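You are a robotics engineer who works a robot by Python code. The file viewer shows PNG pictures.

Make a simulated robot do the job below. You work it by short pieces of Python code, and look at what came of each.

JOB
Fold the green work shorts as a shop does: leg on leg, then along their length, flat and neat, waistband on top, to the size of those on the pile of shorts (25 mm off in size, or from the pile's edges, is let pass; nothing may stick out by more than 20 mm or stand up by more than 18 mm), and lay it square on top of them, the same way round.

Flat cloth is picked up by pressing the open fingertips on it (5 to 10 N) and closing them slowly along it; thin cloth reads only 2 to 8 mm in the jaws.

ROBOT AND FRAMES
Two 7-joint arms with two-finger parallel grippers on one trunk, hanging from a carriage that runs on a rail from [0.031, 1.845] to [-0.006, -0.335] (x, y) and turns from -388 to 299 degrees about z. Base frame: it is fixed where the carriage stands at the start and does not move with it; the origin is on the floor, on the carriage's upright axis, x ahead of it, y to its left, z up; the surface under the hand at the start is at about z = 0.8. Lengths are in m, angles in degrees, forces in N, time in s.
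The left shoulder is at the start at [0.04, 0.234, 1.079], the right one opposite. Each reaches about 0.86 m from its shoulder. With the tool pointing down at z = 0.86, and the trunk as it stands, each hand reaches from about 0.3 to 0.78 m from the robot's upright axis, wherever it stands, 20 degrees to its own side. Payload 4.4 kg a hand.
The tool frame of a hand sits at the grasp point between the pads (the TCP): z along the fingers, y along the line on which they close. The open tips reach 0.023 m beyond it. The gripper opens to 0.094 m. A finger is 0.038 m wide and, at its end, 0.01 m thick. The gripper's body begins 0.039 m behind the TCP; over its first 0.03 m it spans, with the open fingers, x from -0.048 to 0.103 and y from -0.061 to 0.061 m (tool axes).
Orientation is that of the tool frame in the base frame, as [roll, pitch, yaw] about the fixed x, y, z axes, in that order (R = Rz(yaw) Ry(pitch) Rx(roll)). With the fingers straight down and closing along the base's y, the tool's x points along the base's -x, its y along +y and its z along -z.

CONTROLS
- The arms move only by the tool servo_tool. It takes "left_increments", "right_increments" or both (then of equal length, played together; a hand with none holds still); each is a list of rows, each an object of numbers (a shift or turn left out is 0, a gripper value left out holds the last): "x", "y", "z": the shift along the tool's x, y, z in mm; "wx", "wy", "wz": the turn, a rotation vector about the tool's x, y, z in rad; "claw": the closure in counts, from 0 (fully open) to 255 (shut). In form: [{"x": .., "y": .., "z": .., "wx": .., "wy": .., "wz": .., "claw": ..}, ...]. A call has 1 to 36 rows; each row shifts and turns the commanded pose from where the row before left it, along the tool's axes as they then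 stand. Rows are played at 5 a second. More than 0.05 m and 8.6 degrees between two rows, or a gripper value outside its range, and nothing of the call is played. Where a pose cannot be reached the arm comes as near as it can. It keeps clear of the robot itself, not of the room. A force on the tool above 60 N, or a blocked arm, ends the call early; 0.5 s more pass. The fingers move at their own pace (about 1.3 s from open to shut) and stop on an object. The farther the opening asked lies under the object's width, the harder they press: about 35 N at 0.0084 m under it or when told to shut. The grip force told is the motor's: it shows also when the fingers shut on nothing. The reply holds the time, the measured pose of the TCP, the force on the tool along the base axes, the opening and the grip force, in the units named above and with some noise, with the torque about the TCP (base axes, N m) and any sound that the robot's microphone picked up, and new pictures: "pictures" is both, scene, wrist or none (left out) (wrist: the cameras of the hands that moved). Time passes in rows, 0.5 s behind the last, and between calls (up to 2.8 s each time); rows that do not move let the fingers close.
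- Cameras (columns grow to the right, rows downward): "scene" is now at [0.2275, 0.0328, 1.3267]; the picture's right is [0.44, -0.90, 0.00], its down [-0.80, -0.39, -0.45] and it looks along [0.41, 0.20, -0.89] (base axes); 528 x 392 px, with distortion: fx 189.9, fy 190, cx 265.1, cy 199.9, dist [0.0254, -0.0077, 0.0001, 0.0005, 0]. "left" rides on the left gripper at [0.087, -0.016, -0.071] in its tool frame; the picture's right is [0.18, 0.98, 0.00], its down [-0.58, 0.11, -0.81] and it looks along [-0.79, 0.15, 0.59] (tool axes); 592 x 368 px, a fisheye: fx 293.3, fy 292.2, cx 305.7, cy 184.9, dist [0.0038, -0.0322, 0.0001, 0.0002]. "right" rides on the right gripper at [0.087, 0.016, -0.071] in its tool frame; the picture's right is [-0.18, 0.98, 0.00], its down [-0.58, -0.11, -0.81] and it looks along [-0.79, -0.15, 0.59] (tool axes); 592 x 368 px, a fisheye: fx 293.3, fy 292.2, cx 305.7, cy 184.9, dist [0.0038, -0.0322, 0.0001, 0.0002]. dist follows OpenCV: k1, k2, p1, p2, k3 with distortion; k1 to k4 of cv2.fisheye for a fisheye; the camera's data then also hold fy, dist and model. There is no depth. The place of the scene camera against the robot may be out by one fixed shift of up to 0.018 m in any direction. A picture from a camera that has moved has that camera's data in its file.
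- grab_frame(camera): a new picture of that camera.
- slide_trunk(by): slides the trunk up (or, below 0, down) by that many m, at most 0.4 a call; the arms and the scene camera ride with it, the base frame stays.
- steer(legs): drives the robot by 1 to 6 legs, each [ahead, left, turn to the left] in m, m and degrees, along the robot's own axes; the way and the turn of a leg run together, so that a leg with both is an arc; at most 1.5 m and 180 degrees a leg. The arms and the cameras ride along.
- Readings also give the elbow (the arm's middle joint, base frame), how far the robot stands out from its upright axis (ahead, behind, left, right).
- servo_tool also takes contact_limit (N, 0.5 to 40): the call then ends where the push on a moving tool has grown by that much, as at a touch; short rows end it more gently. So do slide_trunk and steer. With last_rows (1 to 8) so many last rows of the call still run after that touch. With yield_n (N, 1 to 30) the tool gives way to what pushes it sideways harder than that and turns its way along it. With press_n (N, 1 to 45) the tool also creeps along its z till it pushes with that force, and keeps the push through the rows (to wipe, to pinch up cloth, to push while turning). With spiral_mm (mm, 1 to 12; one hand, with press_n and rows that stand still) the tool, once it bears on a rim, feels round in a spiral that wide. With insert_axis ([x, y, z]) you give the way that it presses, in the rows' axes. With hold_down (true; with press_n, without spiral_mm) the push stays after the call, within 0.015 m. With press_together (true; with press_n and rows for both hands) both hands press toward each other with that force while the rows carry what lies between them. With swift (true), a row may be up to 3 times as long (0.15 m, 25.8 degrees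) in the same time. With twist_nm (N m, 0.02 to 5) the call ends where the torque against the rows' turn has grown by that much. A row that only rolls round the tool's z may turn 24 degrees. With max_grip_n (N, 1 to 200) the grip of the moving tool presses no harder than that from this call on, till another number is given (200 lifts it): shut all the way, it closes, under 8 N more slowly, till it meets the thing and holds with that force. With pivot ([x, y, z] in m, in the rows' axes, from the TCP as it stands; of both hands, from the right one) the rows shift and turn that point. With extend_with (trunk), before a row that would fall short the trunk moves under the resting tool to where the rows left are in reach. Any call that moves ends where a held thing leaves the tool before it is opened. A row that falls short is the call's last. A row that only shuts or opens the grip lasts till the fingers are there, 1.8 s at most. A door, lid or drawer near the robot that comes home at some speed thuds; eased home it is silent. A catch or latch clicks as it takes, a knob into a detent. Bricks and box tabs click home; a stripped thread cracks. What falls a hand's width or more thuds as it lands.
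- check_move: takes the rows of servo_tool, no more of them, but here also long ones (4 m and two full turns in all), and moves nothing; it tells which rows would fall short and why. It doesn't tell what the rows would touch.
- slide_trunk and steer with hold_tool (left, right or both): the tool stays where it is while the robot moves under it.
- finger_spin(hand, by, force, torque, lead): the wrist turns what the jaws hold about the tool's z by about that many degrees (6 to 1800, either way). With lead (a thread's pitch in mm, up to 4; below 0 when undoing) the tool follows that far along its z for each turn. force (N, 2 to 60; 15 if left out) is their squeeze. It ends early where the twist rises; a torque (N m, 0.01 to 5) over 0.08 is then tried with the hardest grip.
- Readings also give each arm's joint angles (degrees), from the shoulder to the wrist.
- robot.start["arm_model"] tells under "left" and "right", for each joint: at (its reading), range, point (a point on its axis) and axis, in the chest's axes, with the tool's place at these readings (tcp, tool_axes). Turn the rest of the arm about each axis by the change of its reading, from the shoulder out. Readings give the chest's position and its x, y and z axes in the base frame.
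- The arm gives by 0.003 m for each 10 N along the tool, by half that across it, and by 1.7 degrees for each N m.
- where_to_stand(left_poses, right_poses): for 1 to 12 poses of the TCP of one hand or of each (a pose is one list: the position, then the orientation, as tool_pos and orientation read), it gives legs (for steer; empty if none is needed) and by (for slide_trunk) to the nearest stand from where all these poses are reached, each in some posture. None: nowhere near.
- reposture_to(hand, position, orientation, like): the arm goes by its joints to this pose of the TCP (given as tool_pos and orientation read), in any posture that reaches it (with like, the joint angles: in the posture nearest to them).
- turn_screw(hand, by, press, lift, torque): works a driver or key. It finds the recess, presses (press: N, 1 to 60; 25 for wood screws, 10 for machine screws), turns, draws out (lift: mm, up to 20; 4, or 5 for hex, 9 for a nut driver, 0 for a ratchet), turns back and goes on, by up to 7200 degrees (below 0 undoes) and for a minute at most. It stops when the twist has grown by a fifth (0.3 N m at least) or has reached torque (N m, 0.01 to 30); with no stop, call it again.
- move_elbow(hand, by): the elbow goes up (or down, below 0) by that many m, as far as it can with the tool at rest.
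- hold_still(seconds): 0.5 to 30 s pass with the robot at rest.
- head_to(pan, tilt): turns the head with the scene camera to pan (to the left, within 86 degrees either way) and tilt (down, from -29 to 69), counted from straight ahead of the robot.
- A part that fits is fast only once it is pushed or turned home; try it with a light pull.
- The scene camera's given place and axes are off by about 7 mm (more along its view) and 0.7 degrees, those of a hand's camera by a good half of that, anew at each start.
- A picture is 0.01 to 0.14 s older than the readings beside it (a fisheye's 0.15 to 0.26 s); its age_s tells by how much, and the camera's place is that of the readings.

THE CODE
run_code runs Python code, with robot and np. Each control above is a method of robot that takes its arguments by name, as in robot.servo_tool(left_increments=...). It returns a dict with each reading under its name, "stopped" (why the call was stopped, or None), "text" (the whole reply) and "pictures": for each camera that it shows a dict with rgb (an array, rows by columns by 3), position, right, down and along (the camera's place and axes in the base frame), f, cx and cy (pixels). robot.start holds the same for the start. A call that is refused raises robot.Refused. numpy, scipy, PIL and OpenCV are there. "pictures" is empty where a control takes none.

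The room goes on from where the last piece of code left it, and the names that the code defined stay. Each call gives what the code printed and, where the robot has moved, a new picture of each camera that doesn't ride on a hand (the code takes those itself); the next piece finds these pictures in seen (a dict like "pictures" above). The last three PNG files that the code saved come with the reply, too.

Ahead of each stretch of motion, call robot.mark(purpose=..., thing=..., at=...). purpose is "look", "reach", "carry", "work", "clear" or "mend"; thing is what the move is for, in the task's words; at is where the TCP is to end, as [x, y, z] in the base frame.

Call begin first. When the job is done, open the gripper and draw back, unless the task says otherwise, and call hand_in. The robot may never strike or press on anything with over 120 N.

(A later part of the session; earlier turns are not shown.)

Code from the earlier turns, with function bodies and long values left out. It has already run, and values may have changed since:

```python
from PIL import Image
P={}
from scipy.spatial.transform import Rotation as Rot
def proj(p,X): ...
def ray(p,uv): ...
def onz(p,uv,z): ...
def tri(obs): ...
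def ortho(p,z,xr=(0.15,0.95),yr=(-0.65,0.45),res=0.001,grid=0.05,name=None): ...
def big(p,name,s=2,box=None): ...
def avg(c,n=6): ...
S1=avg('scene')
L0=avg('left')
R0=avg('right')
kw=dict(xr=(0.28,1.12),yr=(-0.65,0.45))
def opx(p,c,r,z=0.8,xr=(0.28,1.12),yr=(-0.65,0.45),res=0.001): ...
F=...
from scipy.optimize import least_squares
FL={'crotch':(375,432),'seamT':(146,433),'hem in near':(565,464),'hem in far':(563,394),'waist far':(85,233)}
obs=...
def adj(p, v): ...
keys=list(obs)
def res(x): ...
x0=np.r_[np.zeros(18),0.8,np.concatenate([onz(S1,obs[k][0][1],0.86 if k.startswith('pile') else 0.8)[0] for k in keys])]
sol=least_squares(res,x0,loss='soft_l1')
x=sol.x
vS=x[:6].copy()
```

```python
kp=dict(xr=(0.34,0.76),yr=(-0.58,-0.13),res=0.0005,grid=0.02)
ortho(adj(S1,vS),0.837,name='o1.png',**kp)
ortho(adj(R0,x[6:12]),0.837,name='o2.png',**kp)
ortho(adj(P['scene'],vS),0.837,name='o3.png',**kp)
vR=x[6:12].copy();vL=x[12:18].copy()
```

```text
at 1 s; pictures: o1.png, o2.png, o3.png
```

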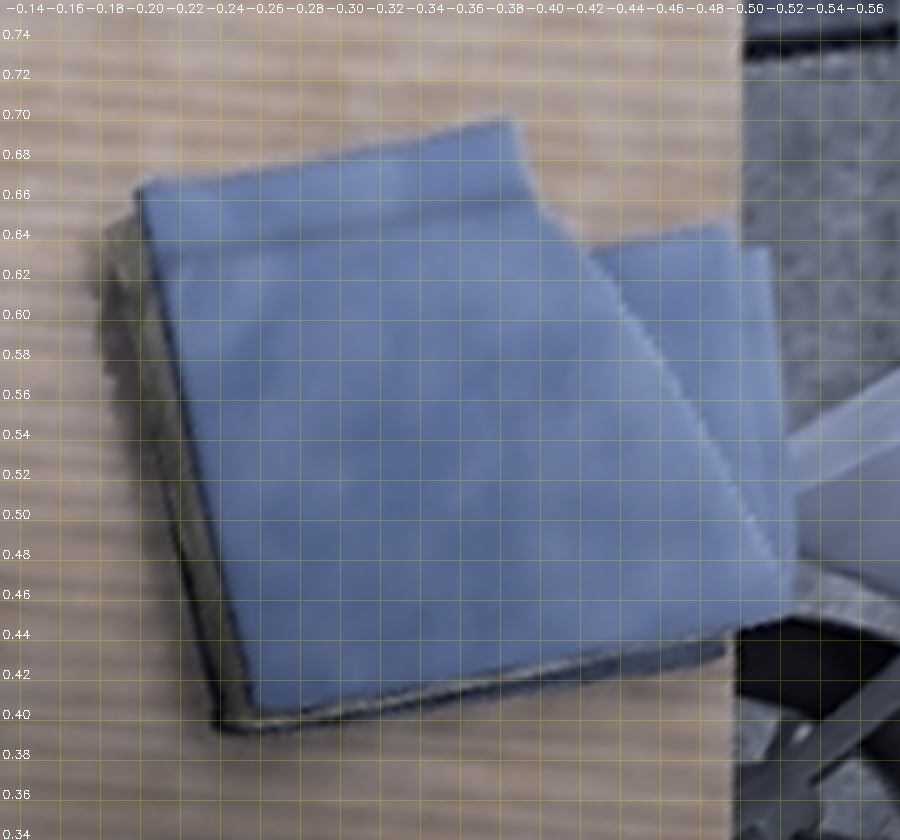

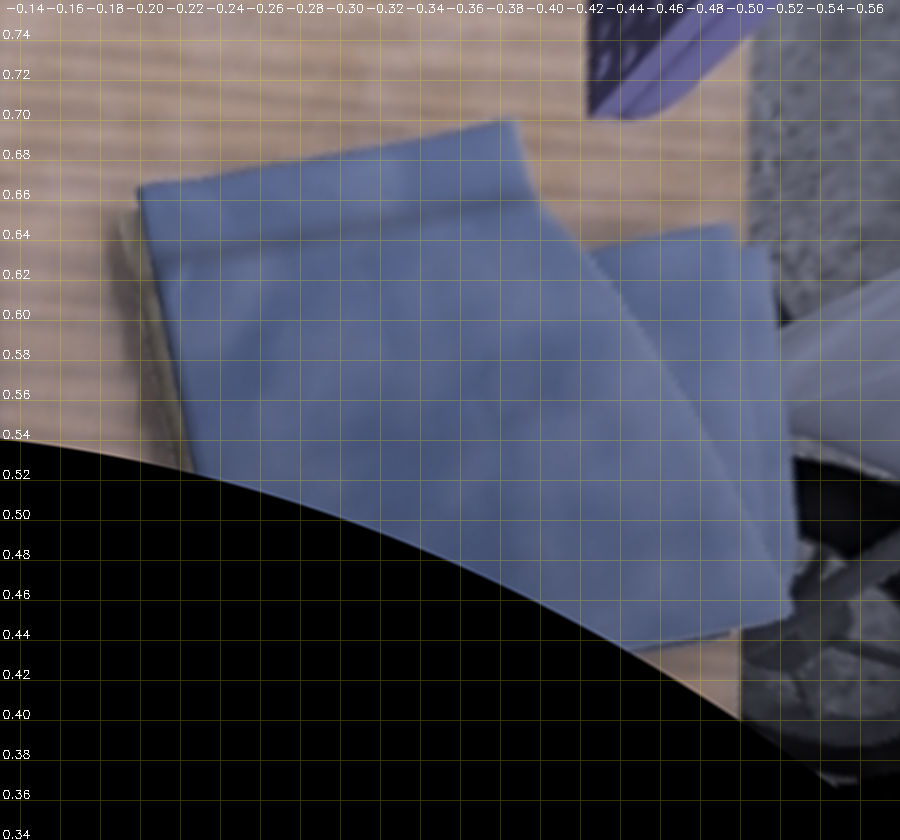

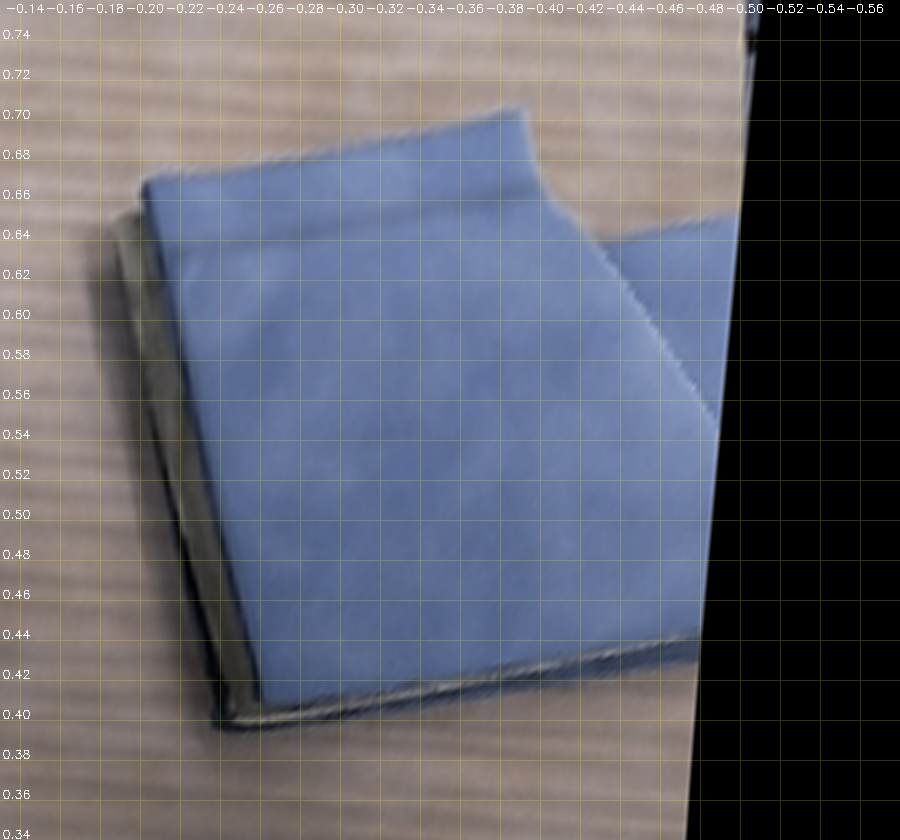

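```python
AM=robot.start['arm_model']
def fk(h,q):
    m=AM[h];R=np.eye(3);t=np.zeros(3);pts=[]
    for a,q0,p,ax in zip(q,m['at'],m['point'],m['axis']):
        p=np.array(p);ax=np.array(ax);ax=ax/np.linalg.norm(ax)
        pts.append(R@p+t)
        Ri=Rot.from_rotvec(ax*np.radians(a-q0)).as_matrix()
        t=t+R@(p-Ri@p);R=R@Ri
    return R@np.array(m['tcp'])+t,R@np.array(m['tool_axes']).T,pts
def Rz(a):return Rot.from_euler('z',a,degrees=True).as_matrix()
def Ry(a):return Rot.from_euler('y',a,degrees=True).as_matrix()
def Rx(a):return Rot.from_euler('x',a,degrees=True).as_matrix()
RD=np.diag([-1.,1,-1])
def eul(R):return Rot.from_matrix(R).as_euler('xyz',degrees=True)
def Rof(e):return Rot.from_euler('xyz',e,degrees=True).as_matrix()
def ik(h,pos,R,stand,q0=None):
    # stand: (y, heading, chest z)
    c=np.array([0.017*stand[0],stand[0],stand[2]]);Rc=Rz(stand[1])
    p=Rc.T@(np.array(pos)-c);Rt=Rc.T@R
    m=AM[h];lo,hi=np.array(m['range']).T;q0=np.array(m['at'] if q0 is None else q0)
    def f(q):
        a,b,_=fk(h,q)
        return np.r_[(a-p)*1000,Rot.from_matrix(b.T@Rt).as_rotvec()*300,(q-q0)*0.005]
    s=least_squares(f,np.clip(q0,lo+2.1,hi-2.1),bounds=(lo+2,hi-2))
    return s.x,np.linalg.norm(s.fun[:6]),Rc@fk(h,s.x)[2][3]+c
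# lean>0: hand leans away from the robot (fingers point back to it)
def RL(lean,yaw=0):return Rz(yaw)@Ry(lean)@RD
print(RL(30)[:,2])
for st in [(0.12,10,1.08),(0.12,10,1.2),(0.12,0,1.15)]:
    print(st)
    ql=qr=None
    for pl,pr,le in [((0.505,0.335,0.823),(0.39,-0.09,0.823),0),((0.38,0.32,0.89),(0.29,-0.075,0.96),0),((0.26,0.32,0.90),(0.19,-0.075,0.98),0),((0.42,0.32,1.0),(0.42,-0.075,1.1),15),((0.60,0.32,0.85),(0.71,-0.075,0.85),25)]:
        ql,el,El=ik('left',pl,RL(le),st,ql);qr,er,Er=ik('right',pr,RL(le),st,qr)
        print(ql.round(),round(el,1),El.round(2),qr.round(),round(er,1),Er.round(2))
def pose(p,R):return [float(v) for v in list(p)+list(eul(R))]
r=robot.where_to_stand(left_poses=[pose((0.505,0.335,0.823),RL(0)),pose((0.26,0.32,0.9),RL(0)),pose((0.60,0.32,0.85),RL(25))],right_poses=[pose((0.39,-0.09,0.823),RL(0)),pose((0.19,-0.075,0.98),RL(0)),pose((0.71,-0.075,0.85),RL(25))])
print(r['text'])
```

```text
[-0.5    0.    -0.866]
(0.12, 10, 1.08)
[  91.   30. -107.   97.   89.  -74.   56.] 0.0 [0.31 0.58 1.08] [  94.   65. -115.  136.   76.  -74.   83.] 0.0 [ 0.32 -0.39  1.08]
[  98.   39. -105.  125.   90.  -78.   75.] 0.0 [0.27 0.62 1.12] [  77.   61.  -63.  142.  104. -105.   92.] 67.9 [ 0.34 -0.38  1.05]
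[ 133.   23. -142.  142.   99.  -42.   85.] 24.7 [0.25 0.53 1.3 ] [  79.   50.  -52.  142.  123. -113.  108.] 148.0 [ 0.38 -0.33  1.05]
[ 127.   26. -126.  107.  131.  -76.   50.] 0.0 [0.26 0.55 1.27] [ 102.   57.  -74.  117.  125. -113.   80.] 0.0 [ 0.35 -0.36  1.14]
[  95.    3. -127.   43.  131.  -93.   21.] 0.0 [0.37 0.42 1.09] [  84.   15.  -96.   16.  101. -107.   12.] 0.0 [ 0.46 -0.11  1.04]
(0.12, 10, 1.2)
[  80.   27. -110.   88.   81.  -65.   55.] 0.0 [0.31 0.56 1.13] [  78.   60. -118.  126.   60.  -64.   85.] 0.0 [ 0.34 -0.37  1.14]
[  85.   37. -110.  119.   74.  -72.   76.] 0.0 [0.28 0.61 1.16] [  90.   62. -113.  142.   78.  -77.   91.] 59.3 [ 0.34 -0.38  1.19]
[  82.   42. -113.  141.   64.  -77.   93.] 0.0 [0.25 0.64 1.15] [  83.   56. -108.  142.   82.  -81.   96.] 146.8 [ 0.36 -0.35  1.16]
[ 89.  34. -96. 108. 101. -91.  63.] 0.0 [0.29 0.6  1.19] [100.  61. -92. 124. 112. -97.  74.] 0.0 [ 0.34 -0.38  1.24]
[ 74.  -2. -99.  22.  99. -96.  15.] 0.0 [0.36 0.37 1.09] [ 74.  12. -92.  10.  96. -96.   8.] 20.4 [ 0.44 -0.09  1.1 ]
(0.12, 0, 1.15)
[  85.   42. -110.  102.   81.  -68.   62.] 0.0 [0.34 0.58 1.11] [  85.   49. -115.  124.   70.  -69.   79.] 0.0 [ 0.31 -0.38  1.11]
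[  91.   51. -110.  130.   77.  -75.   81.] 0.0 [0.3  0.62 1.14] [ 92.  52. -99. 142.  88. -85.  89.] 33.5 [ 0.29 -0.39  1.15]
[ 116.   35. -145.  142.   76.  -49.  100.] 47.3 [0.34 0.55 1.27] [  68.   45.  -70.  142.   95. -106.   97.] 120.9 [ 0.31 -0.36  1.05]
[ 119.   41. -127.  117.  118.  -73.   61.] 0.0 [0.31 0.58 1.28] [  87.   44.  -69.  114.  112. -113.   76.] 0.0 [ 0.33 -0.35  1.15]
[  90.   19. -123.   57.  123.  -84.   29.] 0.0 [0.4  0.45 1.14] [  78.    2.  -81.   10.   82. -100.    9.] 44.5 [ 0.41 -0.09  1.07]
legs: None
by: None
at 1 s; pictures: scene
```

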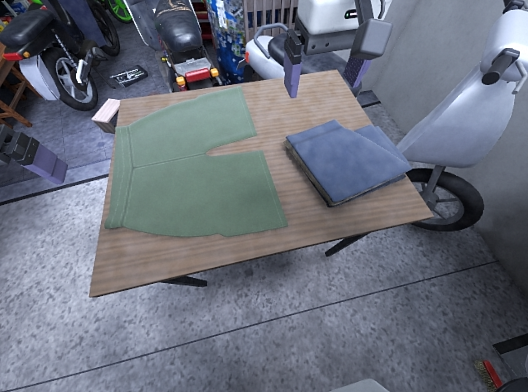

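```python
def span(h,y,z,le,st,xs,q=None):
    last=None
    for xx in xs:
        q,e,_=ik(h,(xx,y,z),RL(le),st,q)
        if e>1: break
        last=round(xx,2)
    return last
for st in [(0.12,10,1.1),(0.12,10,1.2),(0.12,10,1.3),(0.12,10,1.4),(0.12,0,1.2),(0.12,0,1.3),(0.2,0,1.2),(0.2,10,1.2),(0.2,10,1.3)]:
    print(st,'near R',[span('right',-0.08,0.96,le,st,np.arange(0.44,0.1,-0.02)) for le in (0,20,40)],
      'near L',[span('left',0.32,0.89,le,st,np.arange(0.44,0.1,-0.02)) for le in (0,20,40)],
      'far R',[span('right',-0.08,0.84,le,st,np.arange(0.5,0.9,0.02)) for le in (0,25)],
      'far L',[span('left',0.32,0.84,le,st,np.arange(0.4,0.9,0.02)) for le in (0,25)])
```

```text
(0.12, 10, 1.1) near R [np.float64(0.38), np.float64(0.32), np.float64(0.28)] near L [np.float64(0.3), np.float64(0.24), np.float64(0.18)] far R [np.float64(0.76), np.float64(0.7)] far L [np.float64(0.68), np.float64(0.62)]
(0.12, 10, 1.2) near R [np.float64(0.36), np.float64(0.32), np.float64(0.26)] near L [np.float64(0.26), np.float64(0.2), np.float64(0.12)] far R [np.float64(0.74), np.float64(0.68)] far L [np.float64(0.66), np.float64(0.6)]
(0.12, 10, 1.3) near R [np.float64(0.32), np.float64(0.26), np.float64(0.18)] near L [np.float64(0.16), np.float64(0.12), np.float64(0.12)] far R [np.float64(0.7), np.float64(0.64)] far L [np.float64(0.62), np.float64(0.56)]
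(0.12, 10, 1.4) near R [np.float64(0.16), np.float64(0.12), np.float64(0.12)] near L [np.float64(0.12), np.float64(0.12), np.float64(0.12)] far R [np.float64(0.66), np.float64(0.58)] far L [np.float64(0.58), np.float64(0.5)]
(0.12, 0, 1.2) near R [np.float64(0.32), np.float64(0.28), np.float64(0.22)] near L [np.float64(0.3), np.float64(0.24), np.float64(0.16)] far R [np.float64(0.7), np.float64(0.64)] far L [np.float64(0.7), np.float64(0.64)]
(0.12, 0, 1.3) near R [np.float64(0.28), np.float64(0.22), np.float64(0.14)] near L [np.float64(0.2), np.float64(0.12), np.float64(0.12)] far R [np.float64(0.66), np.float64(0.6)] far L [np.float64(0.66), np.float64(0.6)]
(0.2, 0, 1.2) near R [np.float64(0.32), np.float64(0.28), np.float64(0.22)] near L [np.float64(0.28), np.float64(0.22), np.float64(0.14)] far R [np.float64(0.7), np.float64(0.64)] far L [np.float64(0.7), np.float64(0.62)]
(0.2, 10, 1.2) near R [np.float64(0.36), np.float64(0.3), np.float64(0.24)] near L [np.float64(0.24), np.float64(0.16), np.float64(0.12)] far R [np.float64(0.74), np.float64(0.68)] far L [np.float64(0.66), np.float64(0.58)]
(0.2, 10, 1.3) near R [np.float64(0.32), np.float64(0.26), np.float64(0.18)] near L [np.float64(0.12), np.float64(0.12), np.float64(0.12)] far R [np.float64(0.7), np.float64(0.64)] far L [np.float64(0.62), np.float64(0.54)]
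at 1 s; pictures: none, as the robot has not moved
```

```python
from scipy.interpolate import CubicSpline, PchipInterpolator
from scipy.spatial.transform import Slerp, RotationSpline
ST={}
def upd(r,show=True):
    for k,v in r.items():
        if k not in('pictures','text'):ST[k]=v
    if show:
        print('t',r.get('t'),'stopped:',r.get('stopped'))
        for h in('left','right'):
            print(h,ST[h+'_tool_pos'],ST[h+'_orientation'],'F',ST[h+'_contact_force'],'w',ST[h+'_grip_width'],ST[h+'_gripper_force'],'q',ST[h+'_joint angles'],'el',ST[h+'_elbow'])
        print('base',ST['robot x, y, heading'],'chest',ST['chest position'],{k:v for k,v in r.items() if 'sound' in k or 'note' in k})
    return r
def cur(h):return np.array(ST[h+'_tool_pos'],float),Rof(ST[h+'_orientation'])
def claw(w):return float(np.clip(255*(1-w/0.094),0,255))
def torows(h,poses,claws=None,start=None):
    p,R=cur(h) if start is None else start;rows=[]
    for i,(p2,R2) in enumerate(poses):
        d=R.T@(np.array(p2)-p)*1000;w=Rot.from_matrix(R.T@R2).as_rotvec()
        row=dict(zip(['x','y','z','wx','wy','wz'],[float(v) for v in np.r_[d,w]]))
        if claws is not None and claws[i] is not None:row['claw']=float(claws[i])
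        rows.append(row);p,R=np.array(p2,float),R2
    return rows
def ease(n,a=0.25):
    t=(np.arange(n)+0.5)/n;v=np.minimum(1,np.minimum(t/a,(1-t)/a));v=np.sin(v*np.pi/2)
    return np.cumsum(v)/v.sum()
def path(h,wps,n,knots=None,start=None):
    p,R=cur(h) if start is None else start
    Ps=np.array([p]+[np.array(w[0],float) for w in wps]);Rs=Rot.from_matrix([R]+[w[1] for w in wps])
    if knots is None:
        d=np.r_[0,np.cumsum(np.linalg.norm(np.diff(Ps,axis=0),axis=1)+1e-6)];knots=d/d[-1]
    s=np.clip(ease(n),0,1)
    pp=(PchipInterpolator(knots,Ps) if len(Ps)>2 else CubicSpline(knots,Ps))(s);rr=Slerp(knots,Rs)(s).as_matrix()
    return list(zip(pp,rr))
def cam(c,n=4):return adj(avg(c,n),{'scene':vS,'left':vL,'right':vR}[c]*(np.ones(6) if c=='scene' else np.r_[0,0,0,1,1,1]))
print('bench foot',onz(adj(P['scene'],vS),[(135,100),(0,205)],0.0))
print('scooter grip',tri([(adj(S1,vS),(490,77)),(adj(R0,vR),(21,176))]))
robot.mark(purpose='reach',thing='the green work shorts',at=[0.498,0.322,0.823])
r=upd(robot.steer(legs=[[0.012,0.122,10]],hold_tool='both'))
r=upd(robot.slide_trunk(by=0.30,hold_tool='both'))
```

```text
bench foot [[ 1.2787  2.0454  0.    ]
 [-0.0837  2.0879  0.    ]]
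scooter grip (array([ 0.5679, -0.6781,  1.01  ]), [0.0014, 0.0014])
t 4.7 stopped: None
left [0.4821, 0.3141, 1.0675] [179.9, -0.1, -179.6] F [-0.4, 1.1, 1.2] w 0.094 0.0 q [113.4, 29.8, -97.6, 98.0, 110.7, -91.6, 57.3] el [0.28, 0.57, 1.21]
right [0.511, -0.1794, 1.1316] [179.8, -0.2, -179.8] F [-0.9, -1.1, -0.8] w 0.094 0.1 q [126.0, 64.9, -100.7, 103.2, 110.4, -107.8, 50.1] el [0.293, -0.397, 1.183]
base [0.0013, 0.1222, 9.9] chest [0.0021, 0.12, 1.0785] {}
t 9.8 stopped: None
left [0.4816, 0.3147, 1.067] [179.9, -0.1, -179.6] F [-1.3, 1.2, 0.6] w 0.094 0.1 q [88.6, 27.4, -112.2, 98.3, 85.3, -67.7, 62.1] el [0.313, 0.564, 1.356]
right [0.5106, -0.1789, 1.1313] [179.8, -0.2, -179.7] F [-0.8, -0.6, -0.7] w 0.094 0.0 q [99.4, 69.4, -115.5, 112.5, 86.9, -73.2, 52.8] el [0.299, -0.41, 1.389]
base [0.0012, 0.1223, 9.9] chest [0.0016, 0.1203, 1.3761] {}
at 10 s; pictures: scene
```

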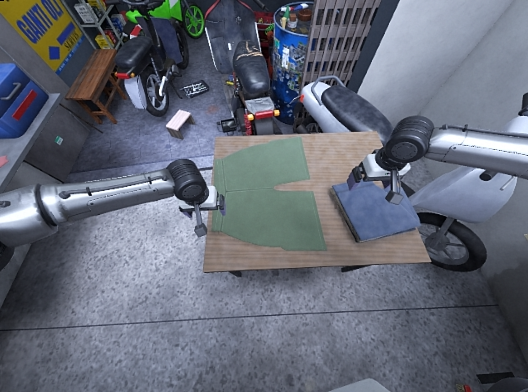

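```python
PL=np.array([0.498,0.322,0.823]);PR=np.array([0.390,-0.078,0.823])
wl=[(PL+[0,0,0.05],RL(0)),(PL,RL(0)),((0.43,0.30,0.865),RL(12)),((0.265,0.30,0.905),RL(25)),((0.42,0.30,1.0),RL(25))]
wr=[(PR+[0,0,0.05],RL(0)),(PR,RL(0)),((0.335,-0.055,0.90),RL(12)),((0.18,-0.055,0.965),RL(25)),((0.42,-0.055,1.11),RL(25))]
r=robot.check_move(left_increments=torows('left',wl),right_increments=torows('right',wr))
print(r['text'])
S2=cam('scene');ortho(S2,0.801,name='o1.png',**kw)
```

```text
every row is in reach
at 10 s; pictures: scene, o1.png
```

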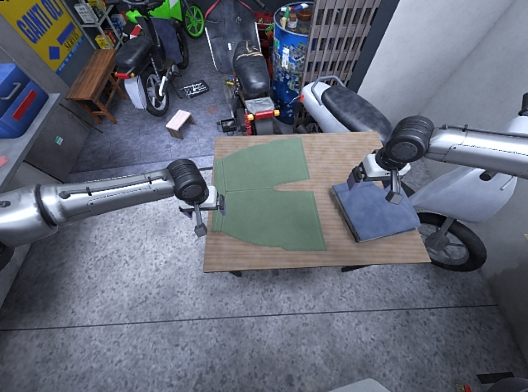

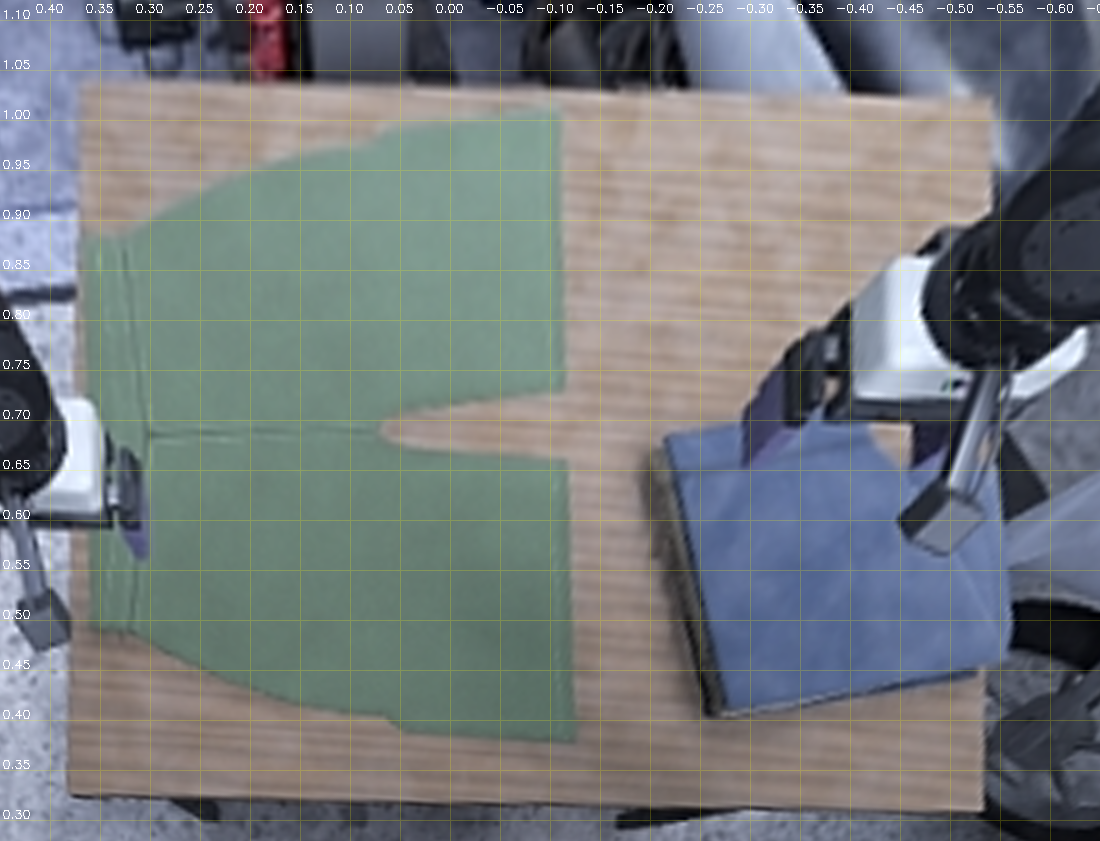

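```python
W0=0.052
robot.mark(purpose='reach',thing='the green work shorts',at=[0.498,0.322,0.823])
n=14
pl=path('left',[(PL+[0,0,0.025],RL(0))],n);pr=path('right',[(PR+[0.008,-0.007,0.09],RL(0)),(PR+[0,0,0.025],RL(0))],n)
cl=[claw(W0)]*n
r=upd(robot.servo_tool(left_increments=torows('left',pl,cl),right_increments=torows('right',pr,cl)))
L1=cam('left');R1=cam('right');big(L1,'l.png');big(R1,'r.png')
a=ortho(L1,0.800,xr=(0.42,0.62),yr=(0.22,0.42),res=0.0004,grid=0.02);b=ortho(R1,0.800,xr=(0.32,0.52),yr=(-0.18,0.02),res=0.0004,grid=0.02)
Image.fromarray(np.hstack([a[:500],b[:500]])).save('o1.png')
```

```text
t 13.0 stopped: None
left [0.4971, 0.3208, 0.8479] [-180.0, 0.1, 179.9] F [-1.0, 0.3, 2.0] w 0.0521 0.0 q [66.1, 16.1, -116.4, 66.5, 78.4, -51.6, 49.7] el [0.311, 0.493, 1.217]
right [0.3904, -0.0783, 0.8481] [179.9, -0.1, -179.8] F [-0.9, -1.3, 0.3] w 0.0522 0.1 q [63.3, 46.6, -122.5, 104.2, 50.1, -48.9, 88.8] el [0.363, -0.311, 1.239]
base [0.0012, 0.1223, 9.9] chest [0.0015, 0.1203, 1.3783] {}
at 13 s; pictures: scene, l.png, r.png, o1.png
```

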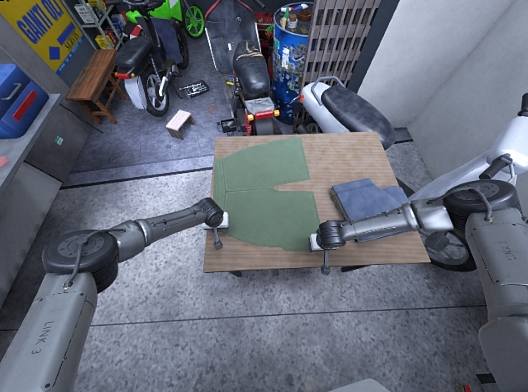

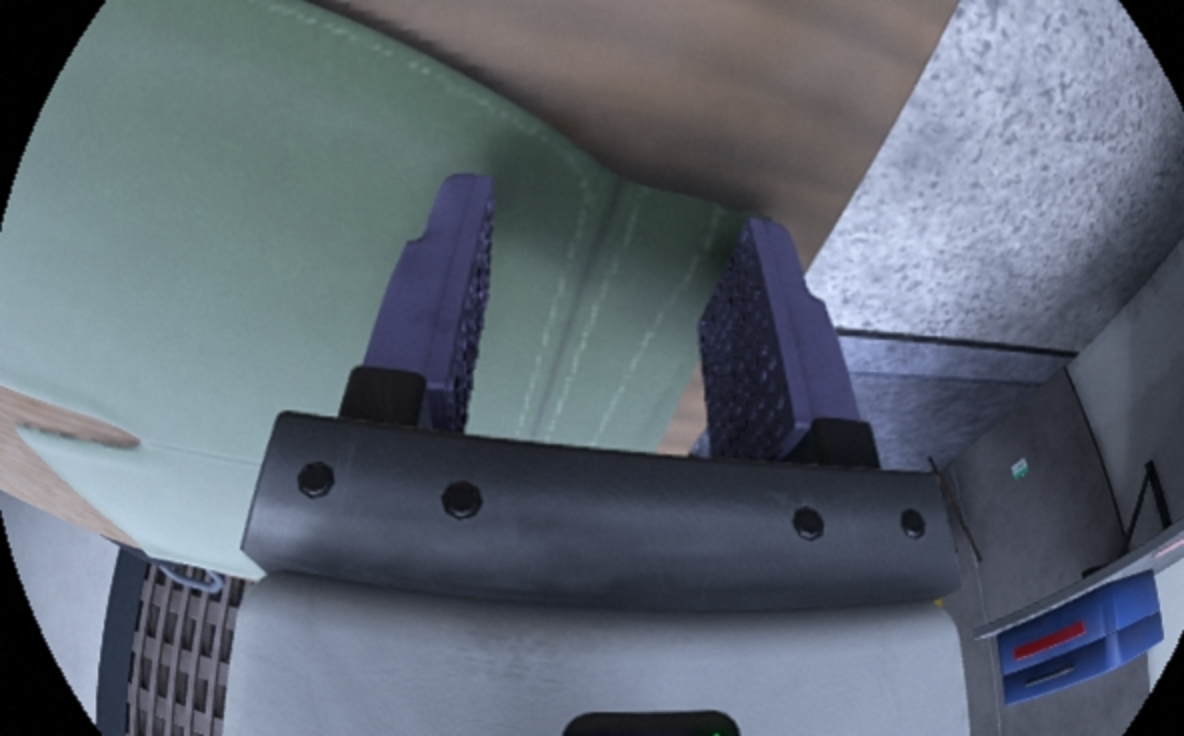

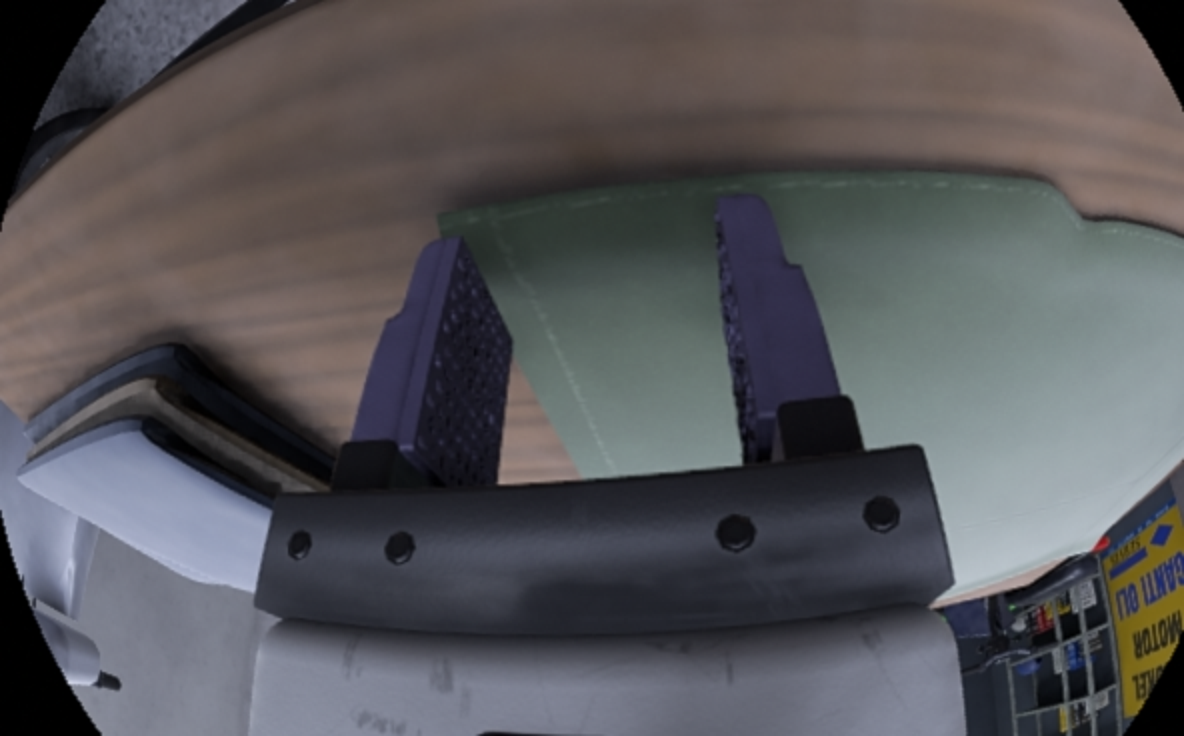

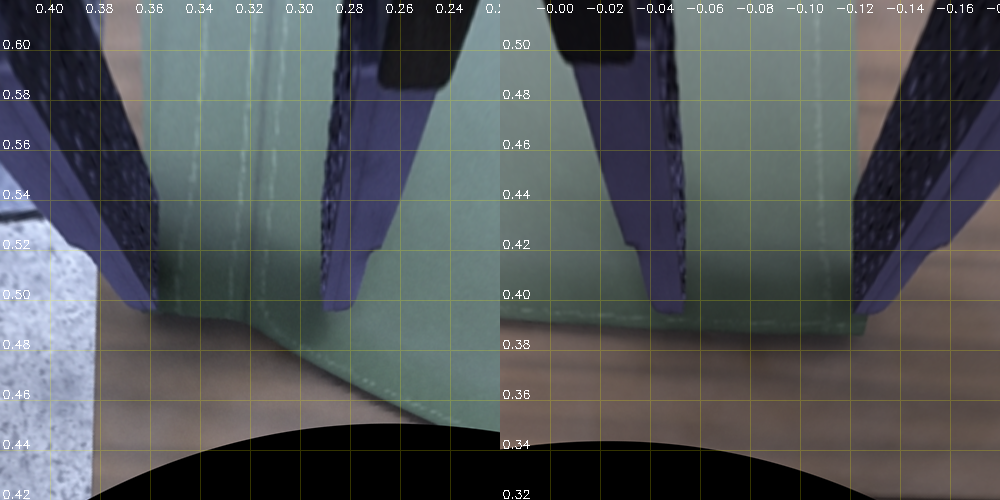

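```python
PL=np.array([0.501,0.322,0.832]);PR=np.array([0.393,-0.078,0.832])
pl=path('left',[(PL,RL(0))],3);pr=path('right',[(PR,RL(0))],3)
r=upd(robot.servo_tool(left_increments=torows('left',pl),right_increments=torows('right',pr)),False)
r=upd(robot.servo_tool(left_increments=[{}]*7,right_increments=[{}]*7,press_n=7))
print(r['text'][:600])
L2=cam('left');R2=cam('right');big(L2,'l.png');big(R2,'r.png')
```

```text
t 15.6 stopped: None
left [0.5017, 0.3224, 0.8267] [179.8, 0.2, 180.0] F [-1.7, 2.1, 6.1] w 0.0522 0.5 q [63.3, 14.0, -115.6, 60.4, 79.2, -50.4, 46.2] el [0.307, 0.478, 1.2]
right [0.3933, -0.0772, 0.8257] [180.0, 0.0, 179.7] F [-3.2, -1.2, 6.2] w 0.0523 0.1 q [61.3, 44.3, -122.9, 99.8, 49.9, -46.5, 89.2] el [0.365, -0.299, 1.227]
base [0.0012, 0.1223, 9.9] chest [0.0017, 0.1203, 1.379] {}
t: 15.6
left_tool_pos: [0.5017, 0.3224, 0.8267]
left_orientation: [179.8, 0.2, 180.0]
left_contact_force: [-1.7, 2.1, 6.1]
left_mean force: [-0.61, 1.37, 2.73]
left_ft_torque: [-0.12, 0.1, 0.0]
left_grip_width: 0.0522
left_gripper_force: 0.5
left_joint angles: [63.3, 14.0, -115.6, 60.4, 79.2, -50.4, 46.2]
left_elbow: [0.307, 0.478, 1.2]
right_tool_pos: [0.3933, -0.0772, 0.8257]
right_orientation: [180.0, 0.0, 179.7]
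right_contact_force: [-3.2, -1.2, 6.2]
right_mean force: [-2.02, -1.09, 2.99]
right_ft_torque: [-0.07, -0.45, 0.05]
right_grip_width: 0.0523
right_gripper_force: 0.1
right_joint an
at 16 s; pictures: scene, l.png, r.png
```

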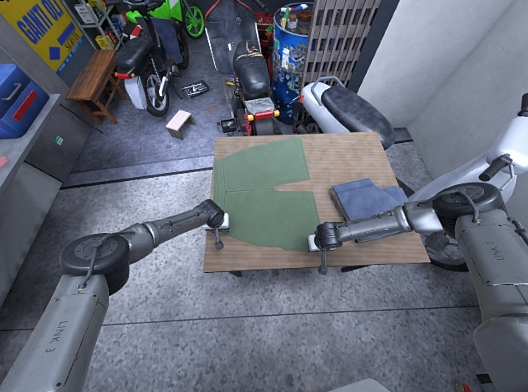

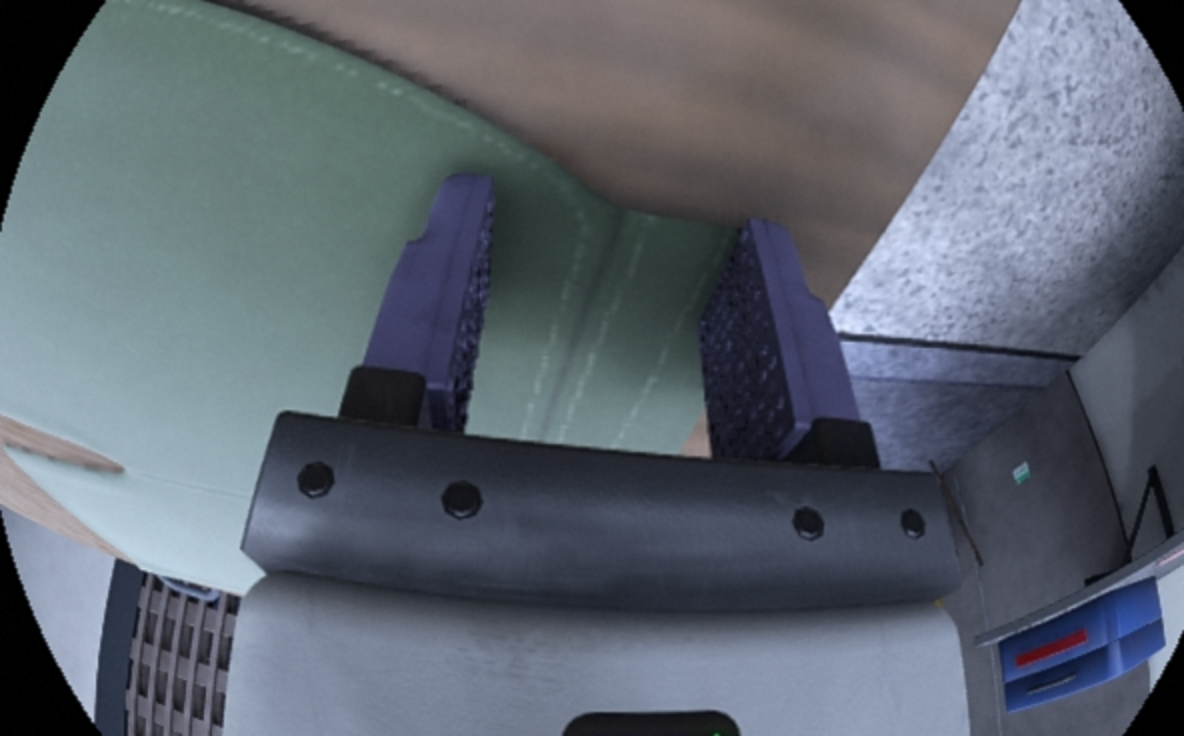

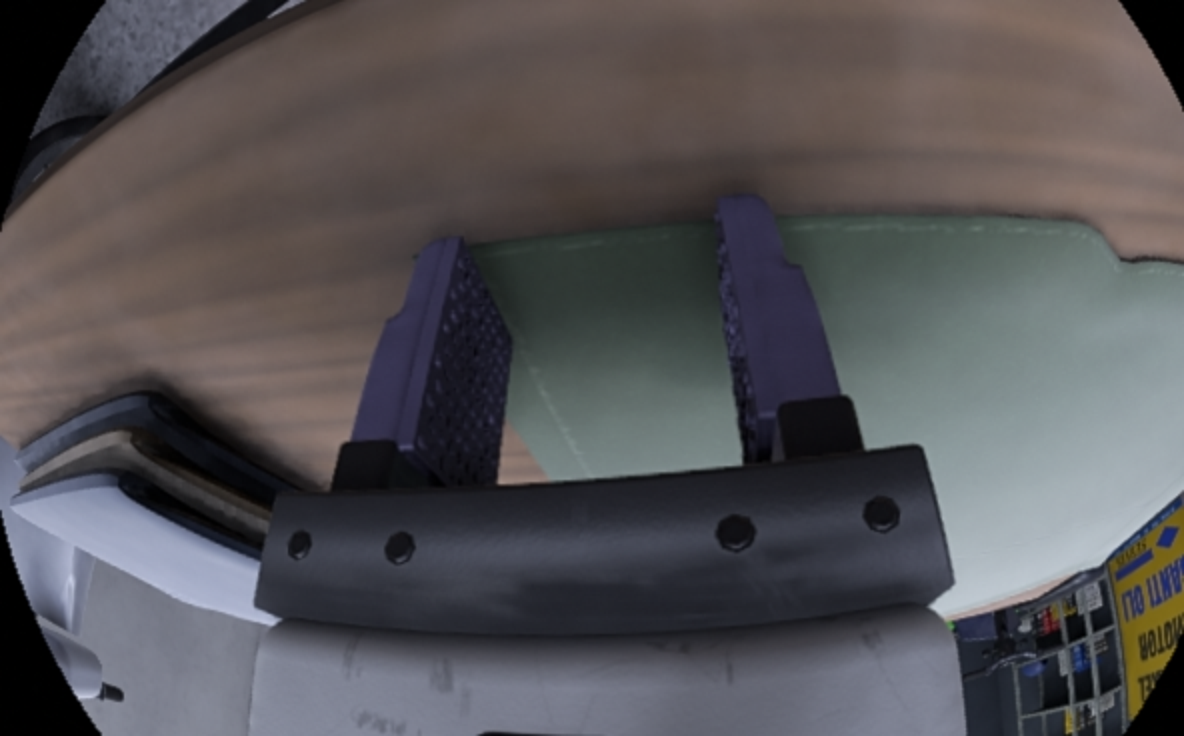

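```python
robot.mark(purpose='reach',thing='the green work shorts',at=[0.501,0.30,0.826])
ws=np.arange(0.048,0.0159,-0.004)
def closerows(sg):
    rows=[{'claw':claw(ws[0])}]+[{'y':2.0*sg,'claw':claw(w)} for w in ws[1:]]+[{'y':3.0*sg,'claw':255},{'y':3.0*sg},{'y':1.0*sg},{},{}]
    return rows
r=upd(robot.servo_tool(left_increments=closerows(-1),right_increments=closerows(1),press_n=7))
L2=cam('left');R2=cam('right');big(L2,'l.png');big(R2,'r.png')
```

```text
t 19.0 stopped: None
left [0.5032, 0.2995, 0.827] [-179.9, 0.2, -179.9] F [0.4, 2.9, 5.6] w 0.0052 21.2 q [62.7, 11.8, -115.0, 59.6, 78.6, -51.2, 47.7] el [0.31, 0.464, 1.197]
right [0.3944, -0.0556, 0.8257] [-179.8, 0.3, 179.9] F [-0.9, -3.1, 7.7] w 0.0042 34.5 q [60.7, 41.8, -121.6, 99.4, 49.6, -48.4, 90.7] el [0.37, -0.285, 1.219]
base [0.0012, 0.1223, 9.9] chest [0.0022, 0.1203, 1.3788] {}
at 19 s; pictures: scene, l.png, r.png
```

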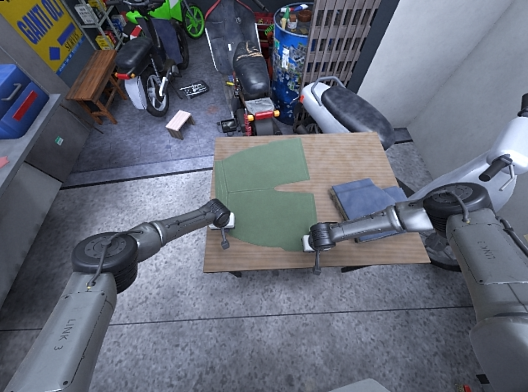

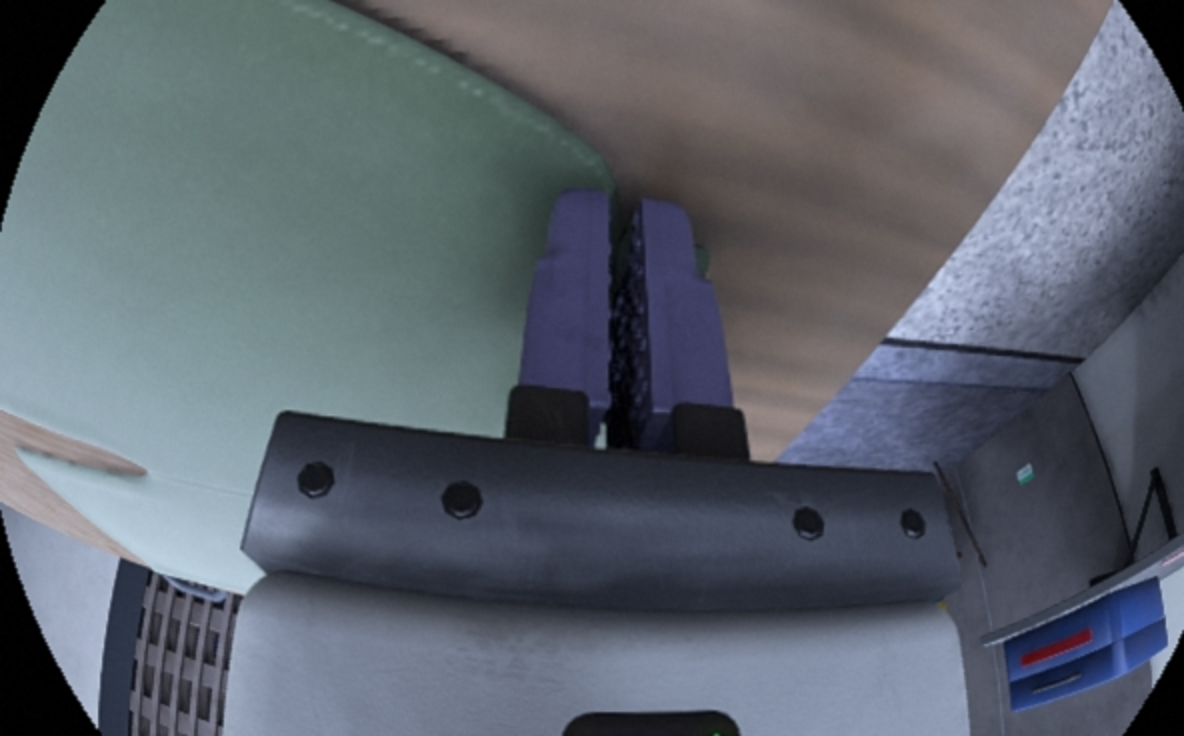

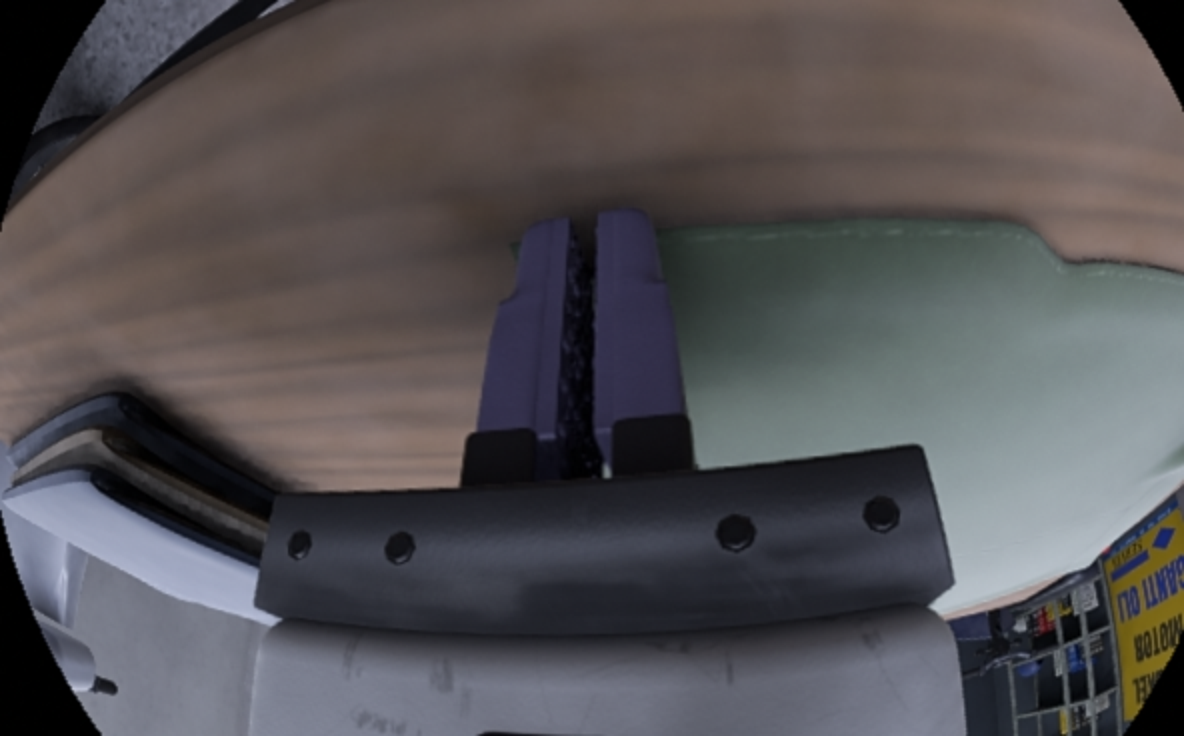

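```python
def tcp(tip,R):return np.array(tip,float)-0.023*R[:,2]
def W(tip,le,yaw=0):R=RL(le,yaw);return (tcp(tip,R),R)
robot.mark(purpose='work',thing='the green work shorts',at=[0.36,-0.055,0.95])
n=14;kn=[0,0.45,1]
pl=path('left',[W((0.495,0.299,0.838),8),W((0.445,0.299,0.878),18)],n,kn)
pr=path('right',[W((0.388,-0.055,0.86),8),W((0.345,-0.055,0.925),18)],n,kn)
r=upd(robot.servo_tool(left_increments=torows('left',pl),right_increments=torows('right',pr)))
L2=cam('left');R2=cam('right');big(L2,'l.png');big(R2,'r.png')
S2=cam('scene');ortho(S2,0.803,name='o1.png',**kw)
```

```text
t 22.3 stopped: None
left [0.451, 0.2995, 0.8974] [179.8, -18.4, -179.8] F [1.4, 0.3, -0.2] w 0.0048 35.2 q [68.6, 16.8, -112.6, 72.4, 92.3, -69.3, 46.4] el [0.317, 0.498, 1.233]
right [0.3515, -0.0548, 0.9447] [179.6, -18.2, 179.9] F [0.4, 0.4, -0.9] w 0.0042 34.0 q [72.9, 49.7, -120.6, 115.9, 77.8, -59.6, 78.5] el [0.373, -0.323, 1.285]
base [0.0012, 0.1223, 9.9] chest [0.0016, 0.1204, 1.3778] {}
at 22 s; pictures: scene, l.png, r.png, o1.png
```

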